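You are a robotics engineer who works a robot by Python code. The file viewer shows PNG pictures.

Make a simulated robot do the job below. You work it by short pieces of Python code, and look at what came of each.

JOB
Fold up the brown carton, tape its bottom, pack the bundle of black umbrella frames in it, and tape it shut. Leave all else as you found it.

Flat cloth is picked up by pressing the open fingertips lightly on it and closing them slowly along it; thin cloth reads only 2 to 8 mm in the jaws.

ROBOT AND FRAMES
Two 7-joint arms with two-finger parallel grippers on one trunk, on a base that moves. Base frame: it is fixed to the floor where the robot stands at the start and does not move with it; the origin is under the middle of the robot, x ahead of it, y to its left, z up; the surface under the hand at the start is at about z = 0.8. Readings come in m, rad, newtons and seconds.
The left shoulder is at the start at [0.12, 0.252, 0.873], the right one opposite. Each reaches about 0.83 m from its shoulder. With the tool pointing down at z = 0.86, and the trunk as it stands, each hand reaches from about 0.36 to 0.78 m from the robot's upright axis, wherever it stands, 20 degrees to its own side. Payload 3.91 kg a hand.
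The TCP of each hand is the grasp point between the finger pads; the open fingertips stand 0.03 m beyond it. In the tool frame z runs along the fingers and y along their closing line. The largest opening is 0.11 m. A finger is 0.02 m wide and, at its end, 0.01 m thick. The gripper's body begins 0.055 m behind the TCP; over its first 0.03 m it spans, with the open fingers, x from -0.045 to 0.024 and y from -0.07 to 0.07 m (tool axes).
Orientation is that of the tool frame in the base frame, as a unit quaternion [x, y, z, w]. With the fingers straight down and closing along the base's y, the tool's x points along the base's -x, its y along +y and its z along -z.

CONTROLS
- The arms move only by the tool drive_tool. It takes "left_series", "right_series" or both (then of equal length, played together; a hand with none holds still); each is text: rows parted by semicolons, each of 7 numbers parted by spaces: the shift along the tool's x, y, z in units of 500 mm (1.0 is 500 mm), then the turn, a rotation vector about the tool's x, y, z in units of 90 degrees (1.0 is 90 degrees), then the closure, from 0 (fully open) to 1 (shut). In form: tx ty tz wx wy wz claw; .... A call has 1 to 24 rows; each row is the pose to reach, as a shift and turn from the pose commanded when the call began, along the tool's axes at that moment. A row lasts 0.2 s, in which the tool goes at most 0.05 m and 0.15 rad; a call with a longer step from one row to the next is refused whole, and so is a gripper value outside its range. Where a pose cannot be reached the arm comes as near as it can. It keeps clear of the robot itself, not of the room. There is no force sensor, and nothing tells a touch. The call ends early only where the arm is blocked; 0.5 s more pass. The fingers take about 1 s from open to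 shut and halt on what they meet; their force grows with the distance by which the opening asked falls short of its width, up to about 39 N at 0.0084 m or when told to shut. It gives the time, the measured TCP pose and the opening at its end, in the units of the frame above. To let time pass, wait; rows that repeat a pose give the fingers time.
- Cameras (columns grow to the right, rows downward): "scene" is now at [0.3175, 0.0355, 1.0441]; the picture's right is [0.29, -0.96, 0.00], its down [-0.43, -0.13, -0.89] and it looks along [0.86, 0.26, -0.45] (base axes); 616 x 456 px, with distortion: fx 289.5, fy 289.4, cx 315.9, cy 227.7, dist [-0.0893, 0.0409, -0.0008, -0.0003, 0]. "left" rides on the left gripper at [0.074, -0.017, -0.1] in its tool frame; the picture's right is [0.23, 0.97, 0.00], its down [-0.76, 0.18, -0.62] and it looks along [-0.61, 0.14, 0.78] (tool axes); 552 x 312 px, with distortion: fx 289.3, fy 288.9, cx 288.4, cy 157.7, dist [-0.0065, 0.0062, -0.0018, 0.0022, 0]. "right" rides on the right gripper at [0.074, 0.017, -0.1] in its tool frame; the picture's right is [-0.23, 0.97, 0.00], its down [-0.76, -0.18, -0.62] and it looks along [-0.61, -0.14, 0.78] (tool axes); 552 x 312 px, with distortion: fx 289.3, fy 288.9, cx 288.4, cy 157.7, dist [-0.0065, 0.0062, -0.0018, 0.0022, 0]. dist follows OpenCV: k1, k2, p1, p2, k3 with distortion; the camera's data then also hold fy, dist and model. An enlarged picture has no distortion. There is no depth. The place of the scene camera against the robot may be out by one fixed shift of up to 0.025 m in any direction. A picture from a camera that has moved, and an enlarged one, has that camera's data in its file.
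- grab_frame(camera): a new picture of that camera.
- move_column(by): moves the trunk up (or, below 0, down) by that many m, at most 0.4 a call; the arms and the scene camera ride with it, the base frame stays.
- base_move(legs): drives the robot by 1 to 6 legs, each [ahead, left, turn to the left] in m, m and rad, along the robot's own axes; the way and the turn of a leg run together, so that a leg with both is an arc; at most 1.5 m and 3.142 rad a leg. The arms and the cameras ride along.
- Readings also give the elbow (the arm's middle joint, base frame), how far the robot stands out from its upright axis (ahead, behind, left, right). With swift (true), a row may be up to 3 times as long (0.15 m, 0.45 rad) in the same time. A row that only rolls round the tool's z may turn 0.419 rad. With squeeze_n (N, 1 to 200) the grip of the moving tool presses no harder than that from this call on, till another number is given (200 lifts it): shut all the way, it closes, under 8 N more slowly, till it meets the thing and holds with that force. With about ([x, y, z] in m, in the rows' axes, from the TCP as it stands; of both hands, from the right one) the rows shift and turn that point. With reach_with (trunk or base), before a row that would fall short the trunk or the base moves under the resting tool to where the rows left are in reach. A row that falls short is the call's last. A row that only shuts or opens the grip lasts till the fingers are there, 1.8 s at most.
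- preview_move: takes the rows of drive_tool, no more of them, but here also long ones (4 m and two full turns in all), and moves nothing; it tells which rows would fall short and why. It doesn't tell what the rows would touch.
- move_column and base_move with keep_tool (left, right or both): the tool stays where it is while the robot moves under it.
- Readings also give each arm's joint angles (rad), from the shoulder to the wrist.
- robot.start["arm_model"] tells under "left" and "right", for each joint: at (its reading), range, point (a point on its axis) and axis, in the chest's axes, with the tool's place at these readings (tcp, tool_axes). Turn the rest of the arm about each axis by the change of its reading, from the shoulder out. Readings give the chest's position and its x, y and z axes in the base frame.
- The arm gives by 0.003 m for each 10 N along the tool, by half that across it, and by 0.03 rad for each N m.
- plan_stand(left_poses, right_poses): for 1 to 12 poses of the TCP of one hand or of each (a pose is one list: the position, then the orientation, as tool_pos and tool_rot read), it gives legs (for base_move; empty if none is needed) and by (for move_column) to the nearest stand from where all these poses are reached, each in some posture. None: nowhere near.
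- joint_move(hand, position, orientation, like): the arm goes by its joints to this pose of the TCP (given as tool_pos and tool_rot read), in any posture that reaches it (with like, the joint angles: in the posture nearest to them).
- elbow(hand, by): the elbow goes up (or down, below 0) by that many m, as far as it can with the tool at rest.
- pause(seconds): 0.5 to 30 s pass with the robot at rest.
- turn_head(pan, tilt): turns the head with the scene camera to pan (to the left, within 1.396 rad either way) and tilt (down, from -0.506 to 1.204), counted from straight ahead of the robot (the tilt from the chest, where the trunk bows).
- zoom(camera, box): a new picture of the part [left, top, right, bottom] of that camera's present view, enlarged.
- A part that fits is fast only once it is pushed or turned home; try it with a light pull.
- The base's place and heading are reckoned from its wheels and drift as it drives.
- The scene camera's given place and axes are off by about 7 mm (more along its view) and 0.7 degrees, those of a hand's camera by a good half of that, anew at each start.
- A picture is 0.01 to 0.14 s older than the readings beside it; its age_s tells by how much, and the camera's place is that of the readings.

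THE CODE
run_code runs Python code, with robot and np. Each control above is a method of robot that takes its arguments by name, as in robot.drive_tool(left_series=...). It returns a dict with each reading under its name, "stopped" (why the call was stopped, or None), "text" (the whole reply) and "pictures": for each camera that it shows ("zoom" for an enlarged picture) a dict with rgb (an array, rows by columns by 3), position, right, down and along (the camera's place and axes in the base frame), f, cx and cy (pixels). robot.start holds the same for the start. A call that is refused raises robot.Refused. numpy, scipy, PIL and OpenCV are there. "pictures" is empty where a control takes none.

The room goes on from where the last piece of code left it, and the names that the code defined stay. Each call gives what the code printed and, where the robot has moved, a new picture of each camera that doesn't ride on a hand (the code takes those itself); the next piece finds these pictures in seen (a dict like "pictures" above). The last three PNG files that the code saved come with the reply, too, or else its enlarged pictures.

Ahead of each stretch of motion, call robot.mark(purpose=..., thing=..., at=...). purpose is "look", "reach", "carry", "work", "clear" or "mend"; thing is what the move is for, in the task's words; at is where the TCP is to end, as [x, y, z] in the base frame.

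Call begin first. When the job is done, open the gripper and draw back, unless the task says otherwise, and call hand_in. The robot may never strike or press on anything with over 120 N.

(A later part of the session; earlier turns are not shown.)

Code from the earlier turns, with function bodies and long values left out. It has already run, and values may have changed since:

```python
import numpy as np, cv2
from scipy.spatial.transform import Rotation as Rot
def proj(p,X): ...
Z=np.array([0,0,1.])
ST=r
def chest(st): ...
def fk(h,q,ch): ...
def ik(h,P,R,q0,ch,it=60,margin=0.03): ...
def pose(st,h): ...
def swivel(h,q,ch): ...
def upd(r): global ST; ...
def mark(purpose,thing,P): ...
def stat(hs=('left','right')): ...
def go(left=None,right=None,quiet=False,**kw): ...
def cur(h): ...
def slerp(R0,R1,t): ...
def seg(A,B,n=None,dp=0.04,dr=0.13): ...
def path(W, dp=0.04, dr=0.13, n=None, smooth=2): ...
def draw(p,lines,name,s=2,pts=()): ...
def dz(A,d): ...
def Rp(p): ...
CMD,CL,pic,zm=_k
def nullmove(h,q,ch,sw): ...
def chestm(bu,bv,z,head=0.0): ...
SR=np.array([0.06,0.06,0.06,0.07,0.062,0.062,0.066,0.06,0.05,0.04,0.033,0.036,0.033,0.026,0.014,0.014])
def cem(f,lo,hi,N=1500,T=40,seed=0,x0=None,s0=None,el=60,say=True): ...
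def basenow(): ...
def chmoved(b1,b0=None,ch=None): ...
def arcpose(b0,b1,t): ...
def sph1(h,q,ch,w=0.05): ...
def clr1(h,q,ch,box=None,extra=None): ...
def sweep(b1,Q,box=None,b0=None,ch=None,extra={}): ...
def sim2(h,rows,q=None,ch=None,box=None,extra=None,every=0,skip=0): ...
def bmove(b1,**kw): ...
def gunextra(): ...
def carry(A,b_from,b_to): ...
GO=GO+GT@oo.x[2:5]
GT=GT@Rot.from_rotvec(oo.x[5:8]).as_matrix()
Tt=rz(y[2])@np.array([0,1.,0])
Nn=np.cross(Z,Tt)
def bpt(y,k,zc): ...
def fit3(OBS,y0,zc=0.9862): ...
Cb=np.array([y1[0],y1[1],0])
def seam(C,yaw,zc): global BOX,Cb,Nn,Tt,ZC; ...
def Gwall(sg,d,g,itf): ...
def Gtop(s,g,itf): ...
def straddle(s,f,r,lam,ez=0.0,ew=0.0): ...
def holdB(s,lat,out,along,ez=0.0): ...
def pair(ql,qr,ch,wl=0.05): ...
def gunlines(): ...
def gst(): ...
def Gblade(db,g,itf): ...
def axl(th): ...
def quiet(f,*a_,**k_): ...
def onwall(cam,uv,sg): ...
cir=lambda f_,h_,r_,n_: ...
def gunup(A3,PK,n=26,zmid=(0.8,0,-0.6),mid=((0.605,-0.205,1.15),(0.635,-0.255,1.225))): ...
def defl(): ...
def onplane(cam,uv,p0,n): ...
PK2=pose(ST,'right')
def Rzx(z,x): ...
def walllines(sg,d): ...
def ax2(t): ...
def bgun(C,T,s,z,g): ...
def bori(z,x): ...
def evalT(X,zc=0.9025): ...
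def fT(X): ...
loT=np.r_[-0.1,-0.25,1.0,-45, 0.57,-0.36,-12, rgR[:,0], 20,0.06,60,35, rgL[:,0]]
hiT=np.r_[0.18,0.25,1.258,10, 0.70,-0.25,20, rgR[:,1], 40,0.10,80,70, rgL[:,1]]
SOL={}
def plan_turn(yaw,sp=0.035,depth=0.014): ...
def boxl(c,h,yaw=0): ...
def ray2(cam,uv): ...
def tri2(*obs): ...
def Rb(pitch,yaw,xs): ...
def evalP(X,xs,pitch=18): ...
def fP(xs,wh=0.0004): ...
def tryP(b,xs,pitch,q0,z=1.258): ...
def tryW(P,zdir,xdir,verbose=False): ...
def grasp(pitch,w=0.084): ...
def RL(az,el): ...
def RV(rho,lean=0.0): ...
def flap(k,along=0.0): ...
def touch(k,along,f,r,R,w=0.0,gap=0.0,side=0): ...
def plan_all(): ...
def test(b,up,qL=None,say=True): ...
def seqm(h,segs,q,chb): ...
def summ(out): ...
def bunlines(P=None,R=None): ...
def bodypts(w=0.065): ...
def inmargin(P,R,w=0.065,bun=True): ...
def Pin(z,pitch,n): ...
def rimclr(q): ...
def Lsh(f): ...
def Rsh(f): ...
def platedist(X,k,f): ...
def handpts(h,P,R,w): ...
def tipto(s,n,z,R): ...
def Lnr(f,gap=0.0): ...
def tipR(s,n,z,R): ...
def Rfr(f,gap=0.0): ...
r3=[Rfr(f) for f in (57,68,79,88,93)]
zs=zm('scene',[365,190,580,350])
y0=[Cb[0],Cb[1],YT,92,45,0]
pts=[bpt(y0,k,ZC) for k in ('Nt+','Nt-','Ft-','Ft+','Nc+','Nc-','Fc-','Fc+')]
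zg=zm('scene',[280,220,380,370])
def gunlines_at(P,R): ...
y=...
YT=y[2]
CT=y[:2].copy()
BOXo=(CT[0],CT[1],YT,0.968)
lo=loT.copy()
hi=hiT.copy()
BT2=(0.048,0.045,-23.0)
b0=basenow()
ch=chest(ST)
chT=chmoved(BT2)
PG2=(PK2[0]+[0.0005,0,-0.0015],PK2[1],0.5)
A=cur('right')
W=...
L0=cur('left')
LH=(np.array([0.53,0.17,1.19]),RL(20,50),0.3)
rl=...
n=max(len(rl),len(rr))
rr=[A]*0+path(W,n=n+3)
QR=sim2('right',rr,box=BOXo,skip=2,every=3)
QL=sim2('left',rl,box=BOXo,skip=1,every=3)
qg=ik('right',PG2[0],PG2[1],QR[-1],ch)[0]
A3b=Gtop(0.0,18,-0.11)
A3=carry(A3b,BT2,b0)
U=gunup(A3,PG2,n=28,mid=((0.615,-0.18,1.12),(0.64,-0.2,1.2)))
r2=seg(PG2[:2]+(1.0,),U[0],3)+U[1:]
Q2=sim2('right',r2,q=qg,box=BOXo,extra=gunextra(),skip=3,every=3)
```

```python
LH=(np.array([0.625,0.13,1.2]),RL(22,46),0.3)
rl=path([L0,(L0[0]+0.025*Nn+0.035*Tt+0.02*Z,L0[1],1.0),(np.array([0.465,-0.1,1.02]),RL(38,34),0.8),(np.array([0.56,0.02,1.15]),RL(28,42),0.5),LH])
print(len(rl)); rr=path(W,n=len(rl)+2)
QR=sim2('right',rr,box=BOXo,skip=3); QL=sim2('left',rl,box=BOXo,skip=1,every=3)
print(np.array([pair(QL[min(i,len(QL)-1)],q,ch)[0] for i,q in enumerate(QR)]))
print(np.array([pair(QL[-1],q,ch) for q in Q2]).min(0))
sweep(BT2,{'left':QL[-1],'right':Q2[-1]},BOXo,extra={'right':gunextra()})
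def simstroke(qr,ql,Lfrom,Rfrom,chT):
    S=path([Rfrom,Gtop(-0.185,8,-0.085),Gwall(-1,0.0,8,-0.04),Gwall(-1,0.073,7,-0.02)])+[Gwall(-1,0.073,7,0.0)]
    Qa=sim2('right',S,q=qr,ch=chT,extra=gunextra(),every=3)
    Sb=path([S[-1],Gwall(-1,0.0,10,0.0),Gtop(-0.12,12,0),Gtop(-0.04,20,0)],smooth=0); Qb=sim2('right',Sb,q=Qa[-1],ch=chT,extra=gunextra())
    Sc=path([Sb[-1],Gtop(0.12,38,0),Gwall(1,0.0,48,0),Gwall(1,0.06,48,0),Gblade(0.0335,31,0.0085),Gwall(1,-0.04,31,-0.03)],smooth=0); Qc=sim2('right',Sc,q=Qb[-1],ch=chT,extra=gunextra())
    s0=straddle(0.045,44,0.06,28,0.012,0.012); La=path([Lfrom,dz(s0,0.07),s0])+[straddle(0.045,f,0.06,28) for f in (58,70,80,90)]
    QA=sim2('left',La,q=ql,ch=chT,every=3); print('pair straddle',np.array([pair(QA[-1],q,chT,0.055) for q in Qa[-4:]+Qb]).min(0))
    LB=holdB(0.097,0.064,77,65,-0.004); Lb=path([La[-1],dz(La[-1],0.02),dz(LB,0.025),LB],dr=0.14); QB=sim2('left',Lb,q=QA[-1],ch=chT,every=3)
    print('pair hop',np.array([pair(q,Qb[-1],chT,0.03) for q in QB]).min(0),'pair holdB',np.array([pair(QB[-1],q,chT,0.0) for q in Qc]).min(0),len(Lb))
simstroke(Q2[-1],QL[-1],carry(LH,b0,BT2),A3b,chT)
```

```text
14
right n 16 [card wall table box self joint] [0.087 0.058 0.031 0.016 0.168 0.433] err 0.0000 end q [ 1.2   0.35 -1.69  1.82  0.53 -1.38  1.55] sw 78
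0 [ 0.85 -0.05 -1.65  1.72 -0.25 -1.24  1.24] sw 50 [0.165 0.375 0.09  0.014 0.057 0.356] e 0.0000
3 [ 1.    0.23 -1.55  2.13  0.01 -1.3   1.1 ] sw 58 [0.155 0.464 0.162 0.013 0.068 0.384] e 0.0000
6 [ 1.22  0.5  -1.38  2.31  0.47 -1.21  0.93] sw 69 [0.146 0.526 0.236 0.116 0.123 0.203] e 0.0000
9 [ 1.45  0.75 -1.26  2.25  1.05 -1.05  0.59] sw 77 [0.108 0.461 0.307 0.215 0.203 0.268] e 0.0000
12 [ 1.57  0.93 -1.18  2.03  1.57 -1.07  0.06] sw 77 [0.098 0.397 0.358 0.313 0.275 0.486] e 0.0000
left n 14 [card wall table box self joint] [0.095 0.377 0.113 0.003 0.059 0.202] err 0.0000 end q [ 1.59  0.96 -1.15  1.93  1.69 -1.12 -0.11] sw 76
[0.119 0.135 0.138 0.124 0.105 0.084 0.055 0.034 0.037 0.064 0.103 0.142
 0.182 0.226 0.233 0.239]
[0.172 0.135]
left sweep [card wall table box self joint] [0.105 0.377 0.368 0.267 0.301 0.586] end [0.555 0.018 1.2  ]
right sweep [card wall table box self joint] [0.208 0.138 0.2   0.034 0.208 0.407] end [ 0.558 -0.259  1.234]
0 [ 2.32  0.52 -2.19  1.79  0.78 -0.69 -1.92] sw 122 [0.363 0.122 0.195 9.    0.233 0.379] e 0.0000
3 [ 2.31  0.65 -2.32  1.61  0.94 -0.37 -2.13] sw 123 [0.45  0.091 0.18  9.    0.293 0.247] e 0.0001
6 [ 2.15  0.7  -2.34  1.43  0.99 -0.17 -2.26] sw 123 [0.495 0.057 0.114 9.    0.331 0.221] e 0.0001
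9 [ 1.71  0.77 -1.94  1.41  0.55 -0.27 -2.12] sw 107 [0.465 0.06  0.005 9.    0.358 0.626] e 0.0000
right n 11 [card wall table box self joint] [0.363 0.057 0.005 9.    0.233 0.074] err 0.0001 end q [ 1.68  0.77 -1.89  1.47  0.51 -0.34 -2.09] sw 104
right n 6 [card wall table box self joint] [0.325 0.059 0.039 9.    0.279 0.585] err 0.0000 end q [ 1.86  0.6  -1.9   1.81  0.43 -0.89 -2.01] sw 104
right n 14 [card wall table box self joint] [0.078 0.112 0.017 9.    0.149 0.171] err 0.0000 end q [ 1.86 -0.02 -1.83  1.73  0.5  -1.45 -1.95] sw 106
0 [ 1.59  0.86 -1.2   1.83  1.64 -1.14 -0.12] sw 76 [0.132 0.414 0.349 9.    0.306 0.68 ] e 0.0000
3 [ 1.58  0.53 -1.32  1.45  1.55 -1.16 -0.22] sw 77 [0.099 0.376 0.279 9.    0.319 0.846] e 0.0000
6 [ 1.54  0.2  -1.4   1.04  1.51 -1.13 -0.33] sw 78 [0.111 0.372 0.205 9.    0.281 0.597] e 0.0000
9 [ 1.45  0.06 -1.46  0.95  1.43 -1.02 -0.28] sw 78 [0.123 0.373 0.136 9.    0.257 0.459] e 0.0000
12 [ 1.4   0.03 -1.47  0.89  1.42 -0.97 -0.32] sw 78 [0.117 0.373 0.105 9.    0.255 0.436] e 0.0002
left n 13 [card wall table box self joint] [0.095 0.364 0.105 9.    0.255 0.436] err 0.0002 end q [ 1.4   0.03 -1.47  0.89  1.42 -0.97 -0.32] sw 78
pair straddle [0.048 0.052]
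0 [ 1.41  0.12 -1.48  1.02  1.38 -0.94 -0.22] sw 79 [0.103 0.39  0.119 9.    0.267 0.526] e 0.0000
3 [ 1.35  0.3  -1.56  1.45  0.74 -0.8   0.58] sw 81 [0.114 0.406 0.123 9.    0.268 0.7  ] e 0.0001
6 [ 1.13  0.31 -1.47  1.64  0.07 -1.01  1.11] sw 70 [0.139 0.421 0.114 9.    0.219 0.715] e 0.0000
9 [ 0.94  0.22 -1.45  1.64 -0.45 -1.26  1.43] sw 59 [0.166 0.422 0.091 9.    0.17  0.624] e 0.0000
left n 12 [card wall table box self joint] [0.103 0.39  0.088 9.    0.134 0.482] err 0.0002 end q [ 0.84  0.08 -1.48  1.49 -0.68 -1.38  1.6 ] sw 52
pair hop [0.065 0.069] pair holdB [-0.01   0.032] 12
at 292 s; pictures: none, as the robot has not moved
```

```python
def nm(h,q,ch,sw):
    r=nullmove(h,np.array(q),ch,sw); return np.array(r[0] if isinstance(r,tuple) else r)
def pairw(ql,qr,ch):
    SL=sph1('left',ql,ch,0.0)[0]; S=sph1('right',qr,ch,0.022)[0]; d=np.linalg.norm(SL[:,None]-S[None],axis=2)-SR[:,None]-SR[None]; i,j=np.unravel_index(d.argmin(),d.shape); return round(d.min(),3),int(i),int(j)
Sfin=[Gtop(0.04,30,0),Gtop(0.12,38,0),Gwall(1,0.0,48,0),Gwall(1,0.06,48,0),Gwall(1,0.06,41,0.0085),Gblade(0.0335,31,0.0085)]
qr0=np.array([1.86,0.6,-1.9,1.81,0.43,-0.89,-2.01]); ql0=np.array([0.84,0.08,-1.48,1.49,-0.68,-1.38,1.6])
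for swr in (104,118):
  Qc=quiet(sim2,'right',path([Gtop(-0.04,20,0)]+Sfin,smooth=0),q=nm('right',qr0,chT,swr),ch=chT)
  for (s,lat,out,al) in ((0.097,0.064,77,65),(0.097,0.064,77,72),(0.105,0.068,80,76),(0.105,0.068,82,72),(0.105,0.068,82,80)):
    LB=holdB(s,lat,out,al,-0.004); ql=quiet(sim2,'left',[LB]*3,q=ql0,ch=chT)[-1]
    for swl in (52,30):
        q=nm('left',ql,chT,swl); print(swr,(s,out,al),swl,min(pairw(q,x,chT) for x in Qc),min(pair(q,x,chT,0.0)[1] for x in Qc),np.round(clr1('left',q,chT),3))
```

```text
104 (0.097, 77, 65) 52 (np.float64(-0.001), 5, 8) 0.031 [0.184 0.397 0.09  9.    0.133 0.482]
104 (0.097, 77, 65) 30 (np.float64(0.026), 6, 8) 0.031 [0.21  0.397 0.09  9.    0.108 0.422]
104 (0.097, 77, 72) 52 (np.float64(-0.002), 6, 8) 0.03 [0.179 0.414 0.08  9.    0.141 0.576]
104 (0.097, 77, 72) 30 (np.float64(0.025), 6, 8) 0.03 [0.195 0.414 0.08  9.    0.117 0.502]
104 (0.105, 80, 76) 52 (np.float64(0.007), 6, 8) 0.031 [0.18  0.422 0.079 9.    0.137 0.592]
104 (0.105, 80, 76) 30 (np.float64(0.034), 6, 8) 0.031 [0.194 0.422 0.079 9.    0.113 0.521]
104 (0.105, 82, 72) 52 (np.float64(0.01), 5, 8) 0.032 [0.188 0.399 0.086 9.    0.126 0.462]
104 (0.105, 82, 72) 30 (np.float64(0.04), 6, 8) 0.032 [0.213 0.399 0.086 9.    0.102 0.412]
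104 (0.105, 82, 80) 52 (np.float64(0.013), 6, 8) 0.031 [0.173 0.426 0.072 9.    0.141 0.622]
104 (0.105, 82, 80) 30 (np.float64(0.039), 6, 8) 0.031 [0.187 0.426 0.072 9.    0.117 0.546]
118 (0.097, 77, 65) 52 (np.float64(-0.001), 5, 8) 0.031 [0.184 0.397 0.09  9.    0.133 0.482]
118 (0.097, 77, 65) 30 (np.float64(0.026), 6, 8) 0.031 [0.21  0.397 0.09  9.    0.108 0.422]
118 (0.097, 77, 72) 52 (np.float64(-0.002), 6, 8) 0.03 [0.179 0.414 0.08  9.    0.141 0.576]
118 (0.097, 77, 72) 30 (np.float64(0.025), 6, 8) 0.03 [0.195 0.414 0.08  9.    0.117 0.502]
118 (0.105, 80, 76) 52 (np.float64(0.007), 6, 8) 0.031 [0.18  0.422 0.079 9.    0.137 0.592]
118 (0.105, 80, 76) 30 (np.float64(0.034), 6, 8) 0.031 [0.194 0.422 0.079 9.    0.113 0.521]
118 (0.105, 82, 72) 52 (np.float64(0.01), 5, 8) 0.032 [0.188 0.399 0.086 9.    0.126 0.462]
118 (0.105, 82, 72) 30 (np.float64(0.04), 6, 8) 0.032 [0.213 0.399 0.086 9.    0.102 0.412]
118 (0.105, 82, 80) 52 (np.float64(0.013), 6, 8) 0.031 [0.173 0.426 0.072 9.    0.141 0.622]
118 (0.105, 82, 80) 30 (np.float64(0.039), 6, 8) 0.031 [0.187 0.426 0.072 9.    0.117 0.546]
at 292 s; pictures: none, as the robot has not moved
```

```python
rl=path([L0,(L0[0]+0.03*Nn+0.05*Tt+0.015*Z,L0[1],1.0),(np.array([0.455,-0.075,1.02]),RL(38,34),0.8),(np.array([0.56,0.04,1.15]),RL(28,42),0.5),LH])
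rr=[A]*2+path(W,n=len(rl)+1)
QR=sim2('right',rr,box=BOXo,skip=5); QL=sim2('left',rl,box=(CT[0],CT[1],YT,0.906),skip=1)
pp_=np.array([pair(QL[min(i,len(QL)-1)],q,ch)[0] for i,q in enumerate(QR)]); print(pp_)
dl=np.array([platedist(handpts('left',r[0],r[1],0.03),'N',44) for r in rl]); dr_=np.array([min(platedist(handpts('right',r[0],r[1],0.11*(1-r[2])),k,44) for k in 'NF') for r in rr]); print(np.round(dl,3),np.round(dr_,3))
```

```text
right n 17 [card wall table box self joint] [0.087 0.06  0.031 0.015 0.168 0.433] err 0.0000 end q [ 1.2   0.35 -1.69  1.82  0.53 -1.38  1.55] sw 78
left n 14 [card wall table box self joint] [0.094 0.377 0.103 0.02  0.05  0.139] err 0.0001 end q [ 1.63  0.97 -1.21  1.93  1.71 -1.1  -0.11] sw 77
[0.114 0.115 0.134 0.151 0.155 0.139 0.116 0.094 0.079 0.081 0.103 0.139
 0.179 0.221 0.225 0.232 0.239]
[0.007 0.015 0.034 0.06  0.085 0.107 0.129 0.156 0.185 0.217 0.252 0.287
 0.324 0.36 ] [0.002 0.002 0.002 0.004 0.012 0.024 0.03  0.032 0.029 0.024 0.013 0.016
 0.035 0.044 0.041 0.043 0.043]
at 292 s; pictures: none, as the robot has not moved
```

```python
W=[A,(A[0]+0.095*Z-0.006*Nn,A[1],0.1),(np.array([0.56,-0.16,1.05]),slerp(A[1],PG2[1],0.7),0.35),(PG2[0]-0.115*PG2[1][:,2]+[0.015,0.004,0],PG2[1],0.45),(PG2[0]-0.03*PG2[1][:,2],PG2[1],0.45)]
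rr=[A]*2+path(W,n=len(rl)+1)
QR=sim2('right',rr,box=BOXo,skip=5); pp_=np.array([pair(QL[min(i,len(QL)-1)],q,ch)[0] for i,q in enumerate(QR)]); print(pp_.min()); assert pp_.min()>0.05
mark('reach','tape gun',PG2[0])
ok=go(left=rl,right=rr)
pic('right','a.png'); zs=zm('scene',[365,190,580,350],'b.png',2)
```

```text
right n 17 [card wall table box self joint] [0.087 0.062 0.031 0.03  0.166 0.429] err 0.0000 end q [ 1.21  0.35 -1.71  1.82  0.54 -1.38  1.56] sw 79
0.074
left P [0.6265 0.1305 1.1994] err mm [ 1.5  0.5 -0.6] deg [-0.1 -0.  -0.1] w 0.0773 q [ 1.59  0.96 -1.16  1.93  1.7  -1.12 -0.12] sw 76 clr [0.159 0.37  0.366 0.586]
right P [ 0.5368 -0.0694  0.8636] err mm [-2.  -2.1  1. ] deg [-0.1 -0.2  0.2] w 0.0609 q [ 1.22  0.35 -1.71  1.83  0.54 -1.38  1.56] sw 80 clr [0.089 0.187 0.099 0.628]
t 296.6 chest [ 0.1233 -0.0054  1.258 ] out [0.535, 0.28, 0.586, 0.399]
at 297 s; pictures: scene, a.png, b.png
```

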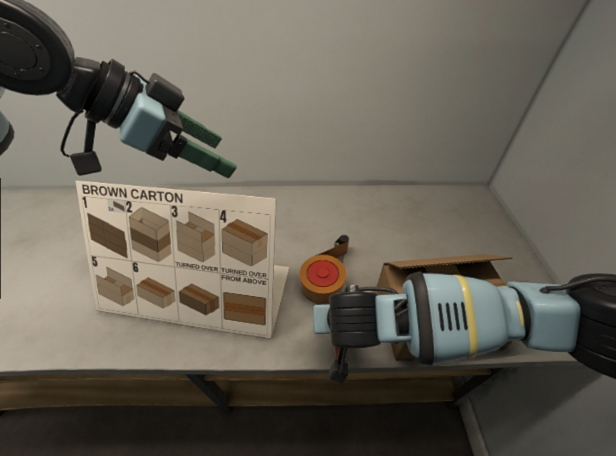

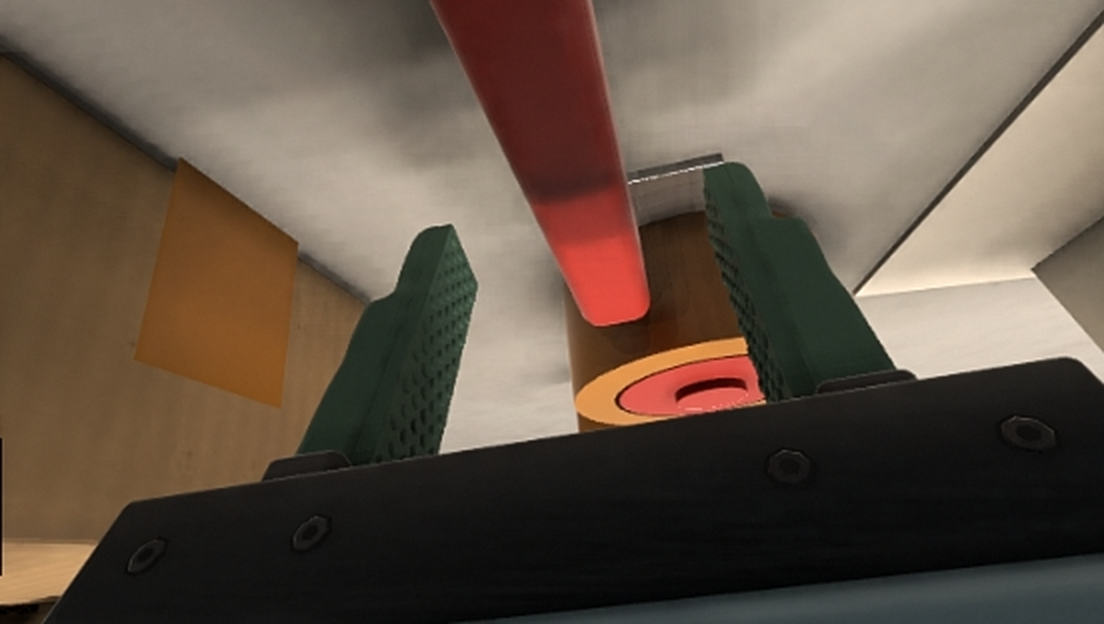

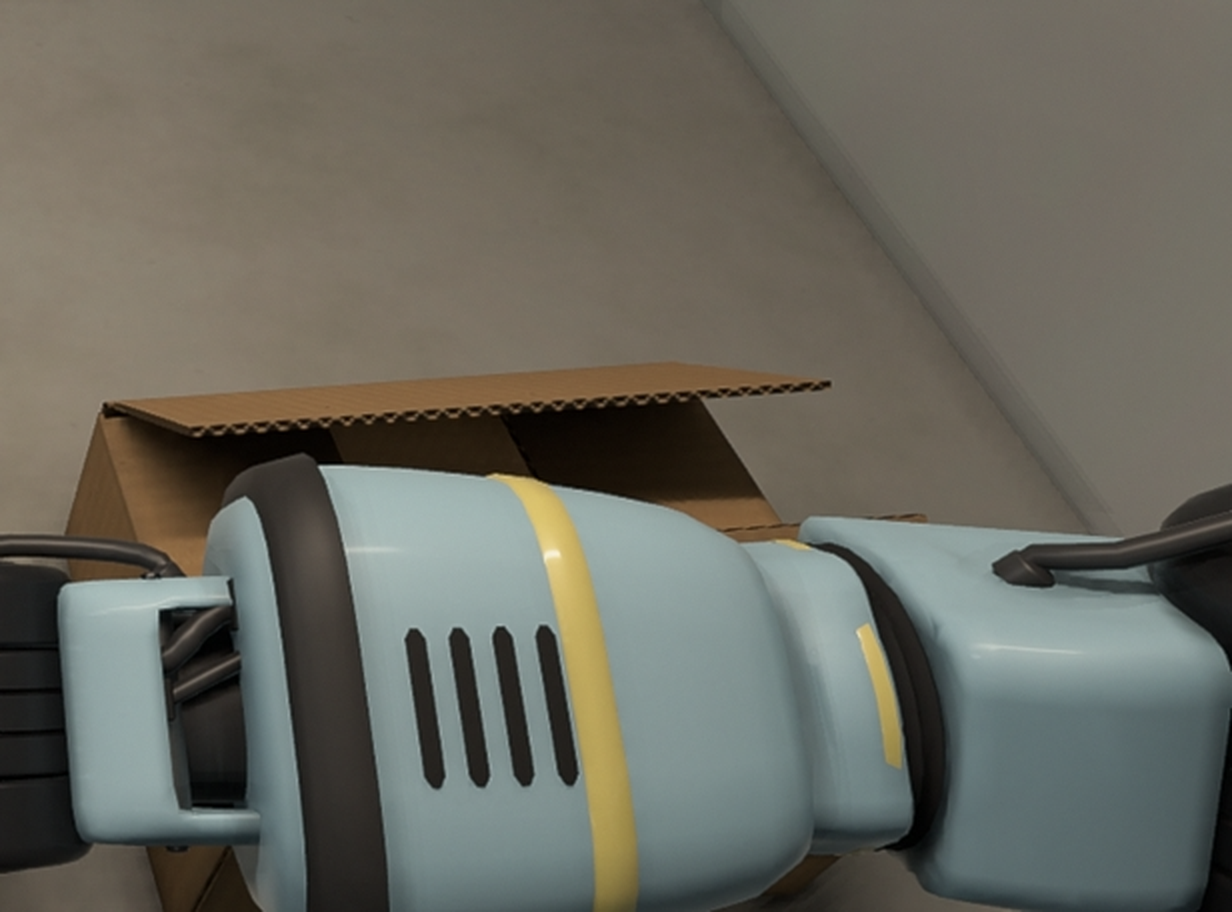

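```python
PG3=(PG2[0]+[0.0015,0.003,0],PG2[1],0.5)
rows=seg(cur('right'),PG3,2)+[(PG3[0],PG3[1],1.0)]
ok=go(right=rows,squeeze_n=200)
pr=pic('right'); draw(pr,gunlines(),'a.png')
zs=zm('scene',[280,220,380,320]); draw(zs,gunlines(),'b.png')
```

```text
right P [ 0.5551 -0.0651  0.8358] err mm [ 0.8 -1.  -0.2] deg [-0.2  0.1  0.1] w 0.0218 q [ 1.19  0.32 -1.72  1.71  0.52 -1.3   1.53] sw 79 clr [0.072 0.199 0.07  0.703]
t 298.1 chest [ 0.1234 -0.0056  1.258 ] out [0.535, 0.28, 0.585, 0.39]
at 298 s; pictures: scene, a.png, b.png
```

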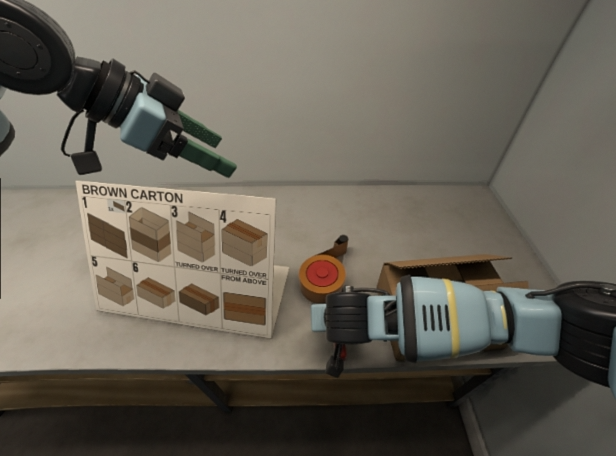

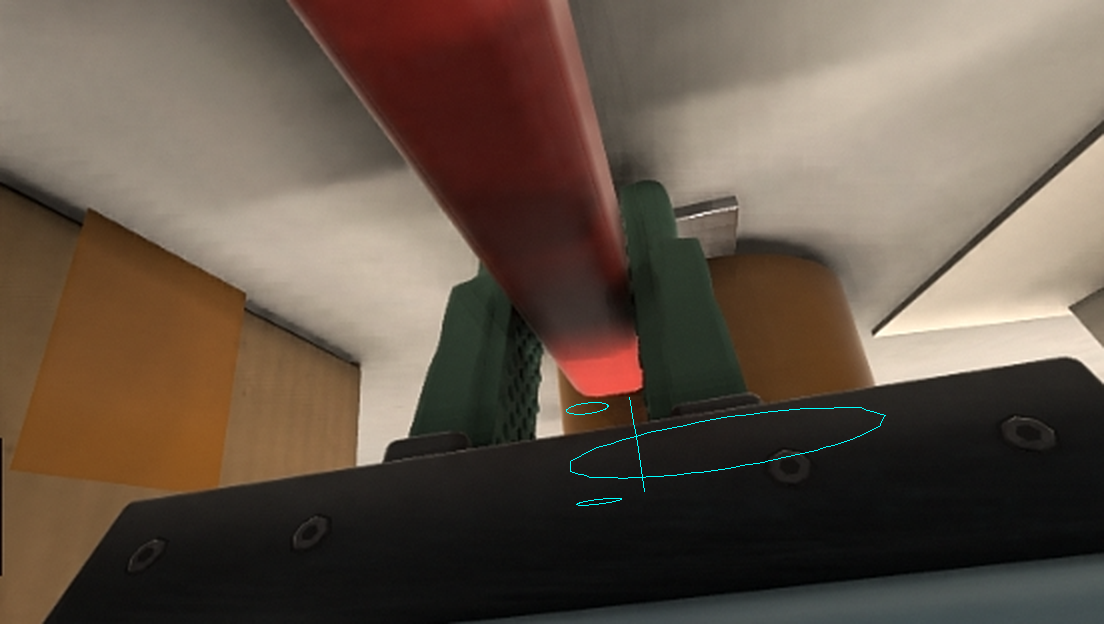

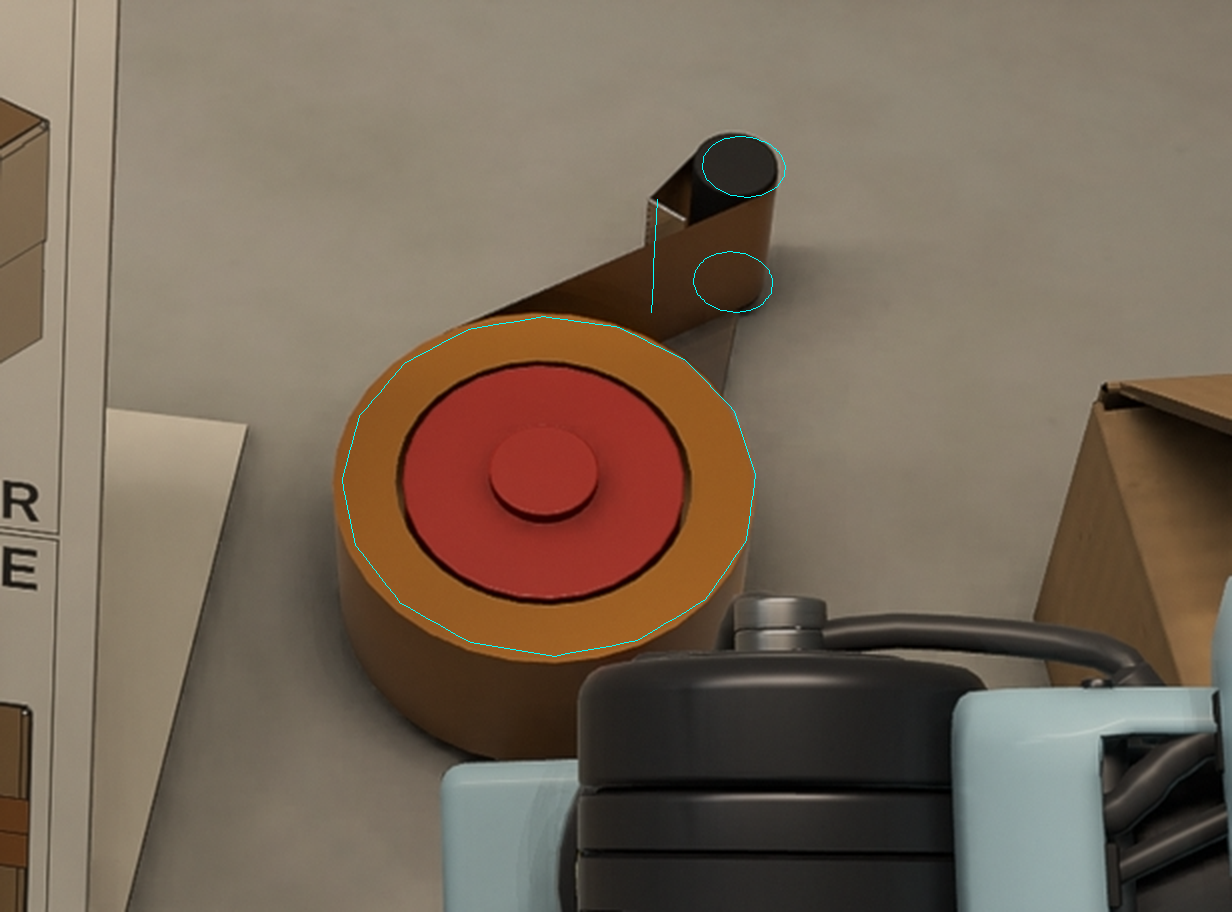

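```python
GO0=GO.copy(); GO=GO+0.0012*GT[:,2]
PGc=cur('right'); ql=np.array(ST['left_joint angles'])
for s,g in ((-0.06,12),(-0.13,9)):
    A3b=Gtop(s,g,-0.11); A3=carry(A3b,BT2,b0); print('A3',A3[0])
    U=gunup(A3,PGc,n=28,mid=((0.615,-0.185,1.12),(0.66,-0.23,1.2))); r2=seg(PGc,U[0],3)+U[1:]
    print(max(np.linalg.norm(a[0]-b[0]) for a,b in zip(r2[:-1],r2[1:])), max(Rot.from_matrix(a[1]@b[1].T).magnitude() for a,b in zip(r2[:-1],r2[1:])))
    Q2=sim2('right',r2,box=BOXo,extra=gunextra(),skip=3); print(np.array([pair(ql,q,ch) for q in Q2]).min(0))
    sweep(BT2,{'right':Q2[-1]},BOXo,extra={'right':gunextra()})
    for sw in (None,100):
        q=Q2[-1] if sw is None else nm('right',Q2[-1],chT,sw)
        S=path([A3b,Gtop(-0.19,8,-0.09),Gwall(-1,0.0,8,-0.04),Gwall(-1,0.073,7,-0.02)])+[Gwall(-1,0.073,7,0.0)]
        Qa=sim2('right',S,q=q,ch=chT,extra=gunextra())
```

```text
A3 [ 0.7453 -0.2081  1.2371]
0.04001249804748515 0.1363208094241883
right n 31 [card wall table box self joint] [0.049 0.056 0.123 0.056 0.187 0.361] err 0.0000 end q [ 2.32  0.6  -2.2   1.72  0.89 -0.56 -2.03] sw 120
[0.167 0.144]
right sweep [card wall table box self joint] [0.269 0.097 0.2   0.034 0.261 0.361] end [ 0.564 -0.34   1.237]
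right n 9 [card wall table box self joint] [0.427 0.055 0.005 9.    0.283 0.055] err 0.0002 end q [ 1.66  0.77 -1.86  1.46  0.53 -0.35 -2.13] sw 103
right n 9 [card wall table box self joint] [0.427 0.053 0.005 9.    0.303 0.207] err 0.0001 end q [ 1.55  0.78 -1.69  1.46  0.63 -0.39 -2.34] sw 96
A3 [ 0.7743 -0.2837  1.2376]
0.04001249804748515 0.1348984072210933
right n 31 [card wall table box self joint] [0.049 0.054 0.123 0.063 0.187 0.26 ] err 0.0002 end q [ 2.34  0.67 -2.31  1.55  1.19 -0.34 -2.36] sw 121
[0.167 0.144]
right sweep [card wall table box self joint] [0.339 0.079 0.2   0.034 0.296 0.26 ] end [ 0.568 -0.421  1.238]
right n 7 [card wall table box self joint] [0.446 0.053 0.005 9.    0.305 0.152] err 0.0002 end q [ 1.66  0.77 -1.86  1.46  0.53 -0.35 -2.13] sw 103
right n 7 [card wall table box self joint] [0.446 0.053 0.005 9.    0.34  0.179] err 0.0001 end q [ 1.55  0.78 -1.69  1.46  0.62 -0.39 -2.33] sw 96
at 298 s; pictures: none, as the robot has not moved
```

```python
mark('carry','tape gun',A3b[0])
ok=go(right=r2[:16])
if ok: ok=go(right=r2[16:])
Qn={h:np.array(ST[h+'_joint angles']) for h in ('left','right')}
w_=np.min([clr1('right',Qn['right'],chmoved(arcpose(basenow(),BT2,t)),BOXo,gunextra()) for t in np.linspace(0,1,12)],0); print(w_)
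if ok and w_[:2].min()>0.04 and w_[3]>0.02:
    bmove(BT2); stat()
    ps=pic('scene'); u,v=proj(ps,np.r_[Cb[:2],0.92])[0]; print(u,v)
    zs=zm('scene',[u-100,v-74,u+100,v+74]); y0=[Cb[0],Cb[1],YT,45,45,0]; pts=[bpt(y0,k,ZC) for k in ('Nt+','Nt-','Ft-','Ft+','Nc+','Nc-','Fc-','Fc+')]
    draw(zs,gunlines(),'a.png',2,pts=pts); pl=pic('left'); draw(pl,gunlines(),'b.png',2,pts=pts)
```

```text
right P [ 0.6318 -0.2064  1.1565] err mm [ 0.6 -1.3  1.9] deg [-0.2 -0.1  0.1] w 0.0218 q [ 1.96  0.76 -1.78  2.13  0.78 -1.26 -0.09] sw 100 clr [0.262 0.068 0.335 0.384]
t 301.8 chest [ 0.1233 -0.0055  1.2582] out [0.548, 0.28, 0.586, 0.53]
right P [ 0.775  -0.2822  1.2382] err mm [0.6 1.5 0.6] deg [ 0.5 -0.1  0.2] w 0.0218 q [ 2.24  0.71 -2.16  1.55  1.19 -0.41 -2.44] sw 115 clr [0.333 0.08  0.422 0.402]
t 305.3 chest [ 0.1216 -0.0053  1.2584] out [0.697, 0.28, 0.585, 0.531]
[0.3367 0.0685 0.1996 0.0336 0.3087 0.4016]
stopped None base [  0.048   0.042 -22.136]
left P [0.555  0.0204 1.2001] err mm [0. 0. 0.] deg [0. 0. 0.] w 0.0773 q [ 1.6   0.96 -1.19  1.92  1.7  -1.1  -0.12] sw 77 clr [0.168 0.42  0.367 0.593]
right P [ 0.5697 -0.4168  1.2396] err mm [0. 0. 0.] deg [0. 0. 0.] w 0.0218 q [ 2.24  0.71 -2.17  1.54  1.2  -0.41 -2.45] sw 115 clr [0.462 0.086 0.423 0.397]
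t 307.1 chest [0.0349 0.0468 1.259 ] out [0.695, 0.28, 0.585, 0.531]
378.3573815194168 227.9530633149643
at 307 s; pictures: scene, a.png, b.png
```

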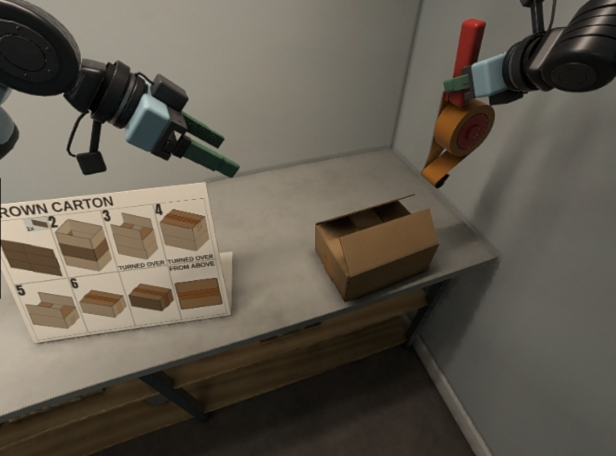

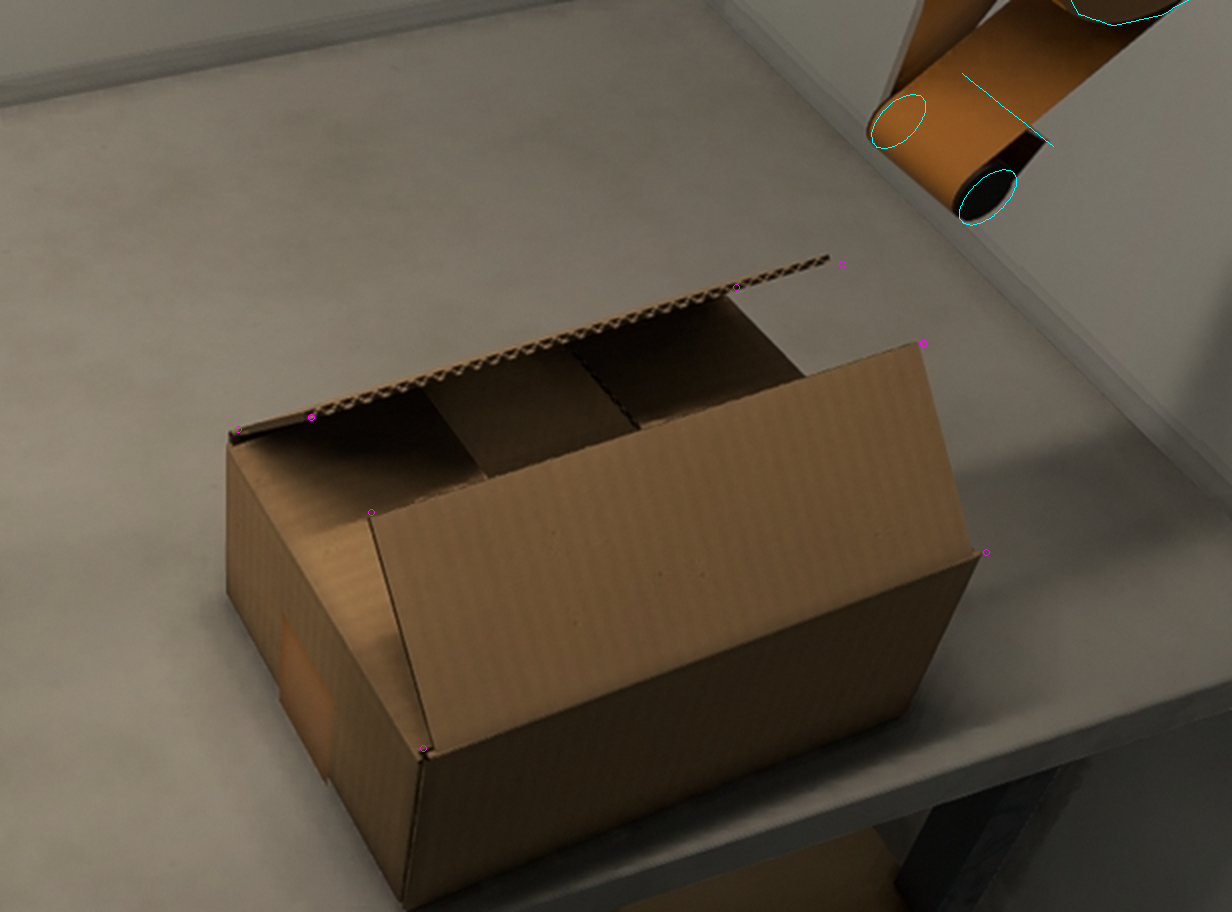

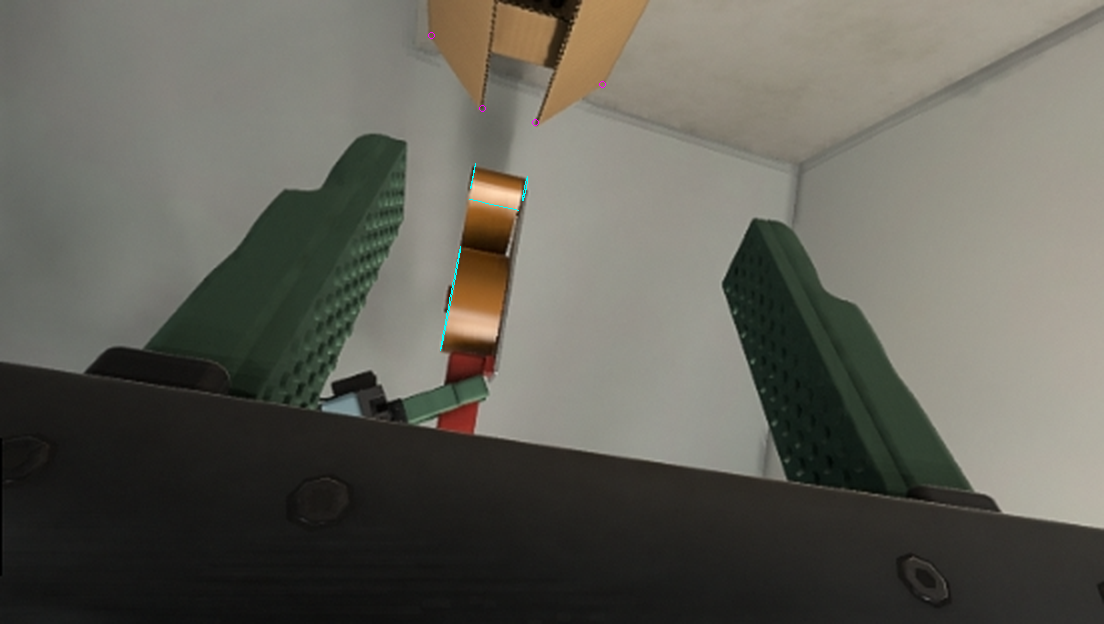

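```python
zl=zm('left',[190,0,350,110]); draw(zl,gunlines(),'a.png',2,pts=pts)
OBS=[(zs,'Fc+',(233,433)),(zs,'Nc+',(423,755)),(zs,'Nc-',(979,553)),(zs,'Nt+',(370,517)),(zs,'Nt-',(919,342)),(zs,'Ft-',(828,257)),(zs,'Ft+',(311,414))]
for zc in (0.9042,0.906): y=fit3(OBS,y0,zc)
zr_=zm('scene',[410,150,480,202]); draw(zr_,gunlines(),'b.png')
```

```text
[ 0.5663 -0.2927  3.7518 43.1821 43.1278 -0.0007] rms 0.8
[ 0.565  -0.2918  3.8351 43.4248 43.2066 -0.0009] rms 1.0
at 307 s; pictures: a.png, b.png
```

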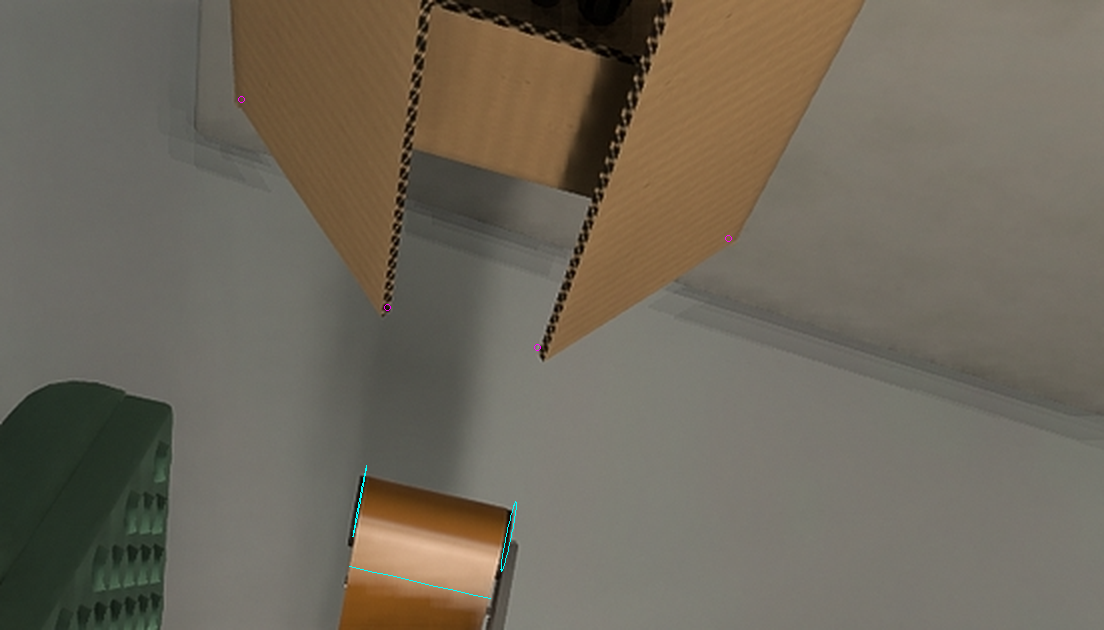

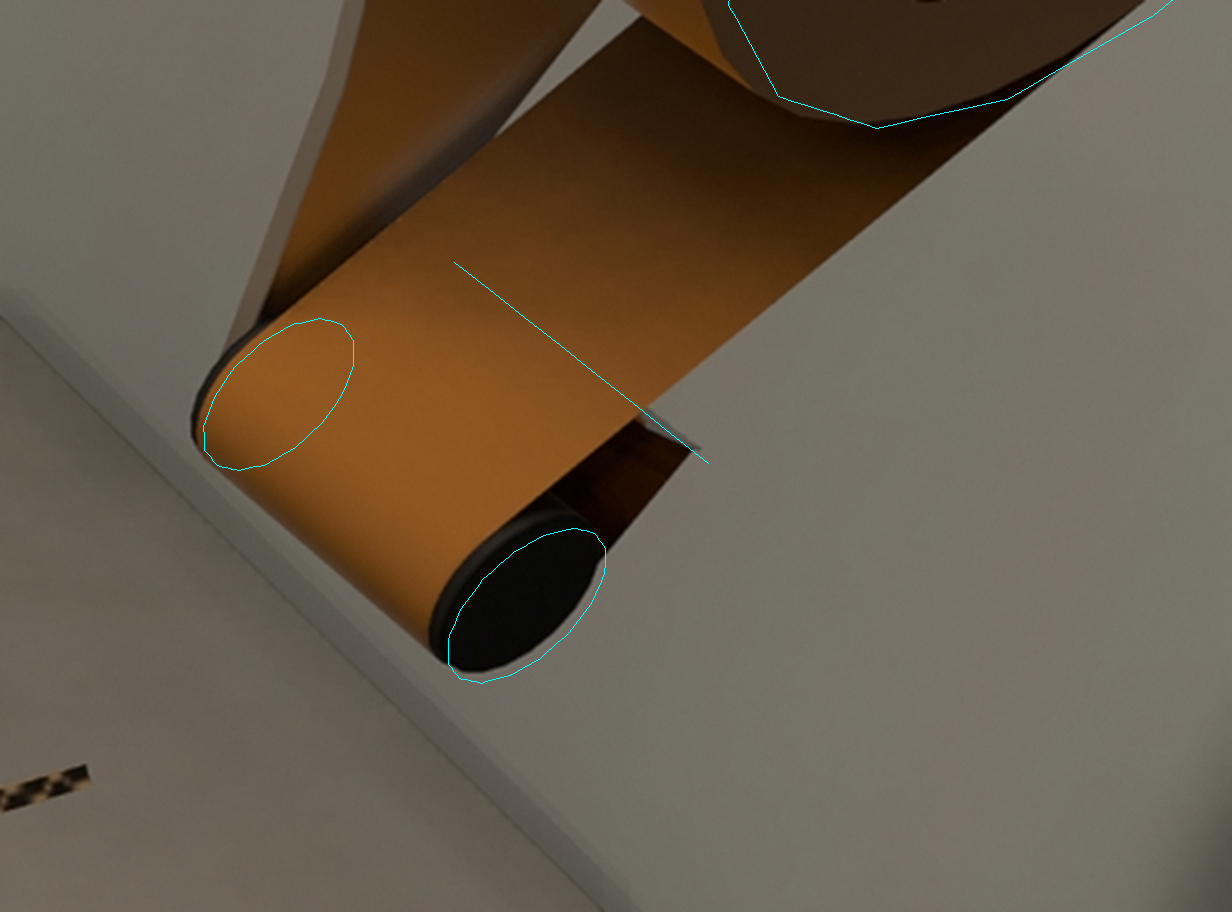

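```python
OBS2=OBS+[(zl,'Nt-',(385,315)),(zl,'Ft-',(544,359))]
for zc in (0.903,0.9045,0.906): y=fit3(OBS2,y0,zc)
y=fit3(OBS2,y0,0.9045)
GO=GO+0.002*GT[:,1]
seam((y[0]-0.0003,y[1]-0.0008),y[2],0.9042); YT=y[2]; CT=Cb[:2].copy(); BOXo=(CT[0],CT[1],YT,0.968); ch=chest(ST)
qr=np.array(ST['right_joint angles']); ql=np.array(ST['left_joint angles'])
def simstroke(qr,ql,Lfrom,Rfrom,chT,hb=(0.104,0.066,79,70)):
    S=path([Rfrom,Gtop(-0.185,8,-0.07),Gwall(-1,0.01,8,-0.035),Gwall(-1,0.073,7,-0.02)])+[Gwall(-1,0.073,7,0.0)]
    Qa=sim2('right',S,q=qr,ch=chT,extra=gunextra())
    Sb=path([S[-1],Gwall(-1,0.0,10,0.0),Gtop(-0.12,12,0),Gtop(-0.04,20,0)],smooth=0); Qb=sim2('right',Sb,q=Qa[-1],ch=chT,extra=gunextra())
    Sc=path([Sb[-1],Gtop(0.12,38,0),Gwall(1,0.0,48,0),Gwall(1,0.06,48,0),Gblade(0.0335,31,0.0085),Gwall(1,-0.04,31,-0.03)],smooth=0); Qc=sim2('right',Sc,q=Qb[-1],ch=chT,extra=gunextra())
    s0=straddle(0.045,43,0.06,28,0.008,0.01); La=path([Lfrom,dz(s0,0.07),s0])+[straddle(0.045,f,0.06,28) for f in (58,70,80,90)]
    QA=sim2('left',La,q=ql,ch=chT); print('pair straddle',np.array([pair(QA[-1],q,chT,0.055) for q in Qa[-4:]+Qb]).min(0))
    LB=holdB(*hb,-0.004); Lb=path([La[-1],dz(La[-1],0.02),dz(LB,0.025),LB],dr=0.14); QB=sim2('left',Lb,q=QA[-1],ch=chT)
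    print('pair hop',np.array([pair(q,Qb[-1],chT,0.03) for q in QB]).min(0),'pair holdB',np.array([pair(QB[-1],q,chT,0.0) for q in Qc]).min(0),len(Lb))
for sw in (55,45):
    qe=nm('left',ql,ch,sw); print('left sw',sw,'by',fk('left',qe,ch)[2][3][2]-fk('left',ql,ch)[2][3][2],clr1('left',qe,ch))
    simstroke(qr,qe,cur('left'),cur('right'),ch)
```

```text
[ 0.5671 -0.2936  3.655  42.7809 42.1234 -0.0009] rms 1.2
[ 0.5661 -0.2928  3.7773 43.0125 42.6426 -0.001 ] rms 1.0
[ 0.5652 -0.292   3.8991 43.2464 43.1724 -0.001 ] rms 1.0
[ 0.5661 -0.2928  3.7773 43.0125 42.6426 -0.001 ] rms 1.0
left sw 55 by -0.08000184654250497 [0.148  0.4277 0.2921 9.     0.3059 0.5933]
right n 7 [card wall table box self joint] [0.445 0.057 0.005 9.    0.321 0.333] err 0.0002 end q [ 1.62  0.77 -1.82  1.45  0.57 -0.34 -2.21] sw 101
right n 6 [card wall table box self joint] [0.326 0.056 0.039 9.    0.282 0.679] err 0.0000 end q [ 1.77  0.62 -1.81  1.81  0.43 -0.9  -2.09] sw 100
right n 14 [card wall table box self joint] [0.083 0.106 0.017 9.    0.151 0.217] err 0.0000 end q [ 1.78  0.01 -1.77  1.75  0.44 -1.48 -2.01] sw 101
left n 13 [card wall table box self joint] [0.094 0.366 0.105 9.    0.239 0.392] err 0.0002 end q [ 1.24 -0.01 -1.13  0.9   1.1  -1.13 -0.36] sw 56
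pair straddle [0.047 0.052]
left n 11 [card wall table box self joint] [0.105 0.392 0.086 9.    0.092 0.412] err 0.0001 end q [ 0.5   0.01 -1.09  1.51 -1.01 -1.09  1.38] sw 23
pair hop [0.066 0.071] pair holdB [0.032 0.031] 11
left sw 45 by -0.113167360022286 [0.1481 0.4277 0.259  9.     0.3058 0.4464]
right n 7 [card wall table box self joint] [0.445 0.057 0.005 9.    0.321 0.333] err 0.0002 end q [ 1.62  0.77 -1.82  1.45  0.57 -0.34 -2.21] sw 101
right n 6 [card wall table box self joint] [0.326 0.056 0.039 9.    0.282 0.679] err 0.0000 end q [ 1.77  0.62 -1.81  1.81  0.43 -0.9  -2.09] sw 100
right n 14 [card wall table box self joint] [0.083 0.106 0.017 9.    0.151 0.217] err 0.0000 end q [ 1.78  0.01 -1.77  1.75  0.44 -1.48 -2.01] sw 101
left n 13 [card wall table box self joint] [0.094 0.366 0.105 9.    0.232 0.361] err 0.0002 end q [ 1.18 -0.04 -0.99  0.9   0.98 -1.19 -0.4 ] sw 47
pair straddle [0.047 0.052]
left n 11 [card wall table box self joint] [0.107 0.392 0.086 9.    0.066 0.336] err 0.0001 end q [ 0.37 -0.07 -0.93  1.51 -1.11 -0.95  1.29] sw 11
pair hop [0.066 0.071] pair holdB [0.045 0.031] 11
at 307 s; pictures: none, as the robot has not moved
```

```python
s0=straddle(0.045,43,0.06,28,0.008,0.01); mark('reach','brown carton',s0[0])
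r=upd(robot.elbow(hand='left',by=-0.08)); print(r['stopped'])
rl=path([cur('left'),dz(s0,0.075),s0]); rr=path([cur('right'),Gtop(-0.185,8,-0.07),Gwall(-1,0.01,8,-0.035),Gwall(-1,0.073,7,-0.018)],n=len(rl))
QL=sim2('left',rl); QR=sim2('right',rr,extra=gunextra()); print(s0[2])
ok=go(left=rl,right=rr); gst()
e0=Rot.from_matrix(pose(ST,'right')[1]@CMD['right'][1].T).as_rotvec()
zs=zm('scene',[280,150,480,298]); y0=[Cb[0],Cb[1],YT,43,43,0]; pts=[bpt(y0,k,ZC) for k in ('Nt+','Nt-','Ft-','Ft+','Nc+','Nc-','Fc-','Fc+')]
draw(zs,gunlines(),'a.png',2,pts=pts); pl=pic('left'); draw(pl,gunlines(),'b.png',2,pts=pts)
```

```text
None
left n 9 [card wall table box self joint] [0.092 0.362 0.156 9.    0.249 0.422] err 0.0000 end q [ 1.31  0.02 -1.13  0.98  1.14 -1.21 -0.29] sw 58
right n 9 [card wall table box self joint] [0.462 0.058 0.005 9.    0.317 0.334] err 0.0001 end q [ 1.64  0.77 -1.86  1.4   0.63 -0.28 -2.25] sw 104
0.06950674638765753
left P [ 0.5633 -0.2354  0.9878] err mm [ 1.4 -0.7 -0. ] deg [0.2 0.  0. ] w 0.1024 q [ 1.3   0.01 -1.1   0.97  1.12 -1.22 -0.3 ] sw 56 clr [0.128 0.387 0.221 0.41 ]
right P [ 0.5725 -0.4506  1.0397] err mm [ 1.4  0.  -0.9] deg [-0.2 -0.1  0.1] w 0.0218 q [ 1.63  0.77 -1.85  1.39  0.63 -0.27 -2.26] sw 104 clr [0.456 0.069 0.226 0.712]
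t 310.7 chest [0.0342 0.0475 1.2606] out [0.71, 0.28, 0.318, 0.537]
roller s -0.1541 n -0.0018 z 0.8318  gamma 7.2
at 311 s; pictures: scene, a.png, b.png
```

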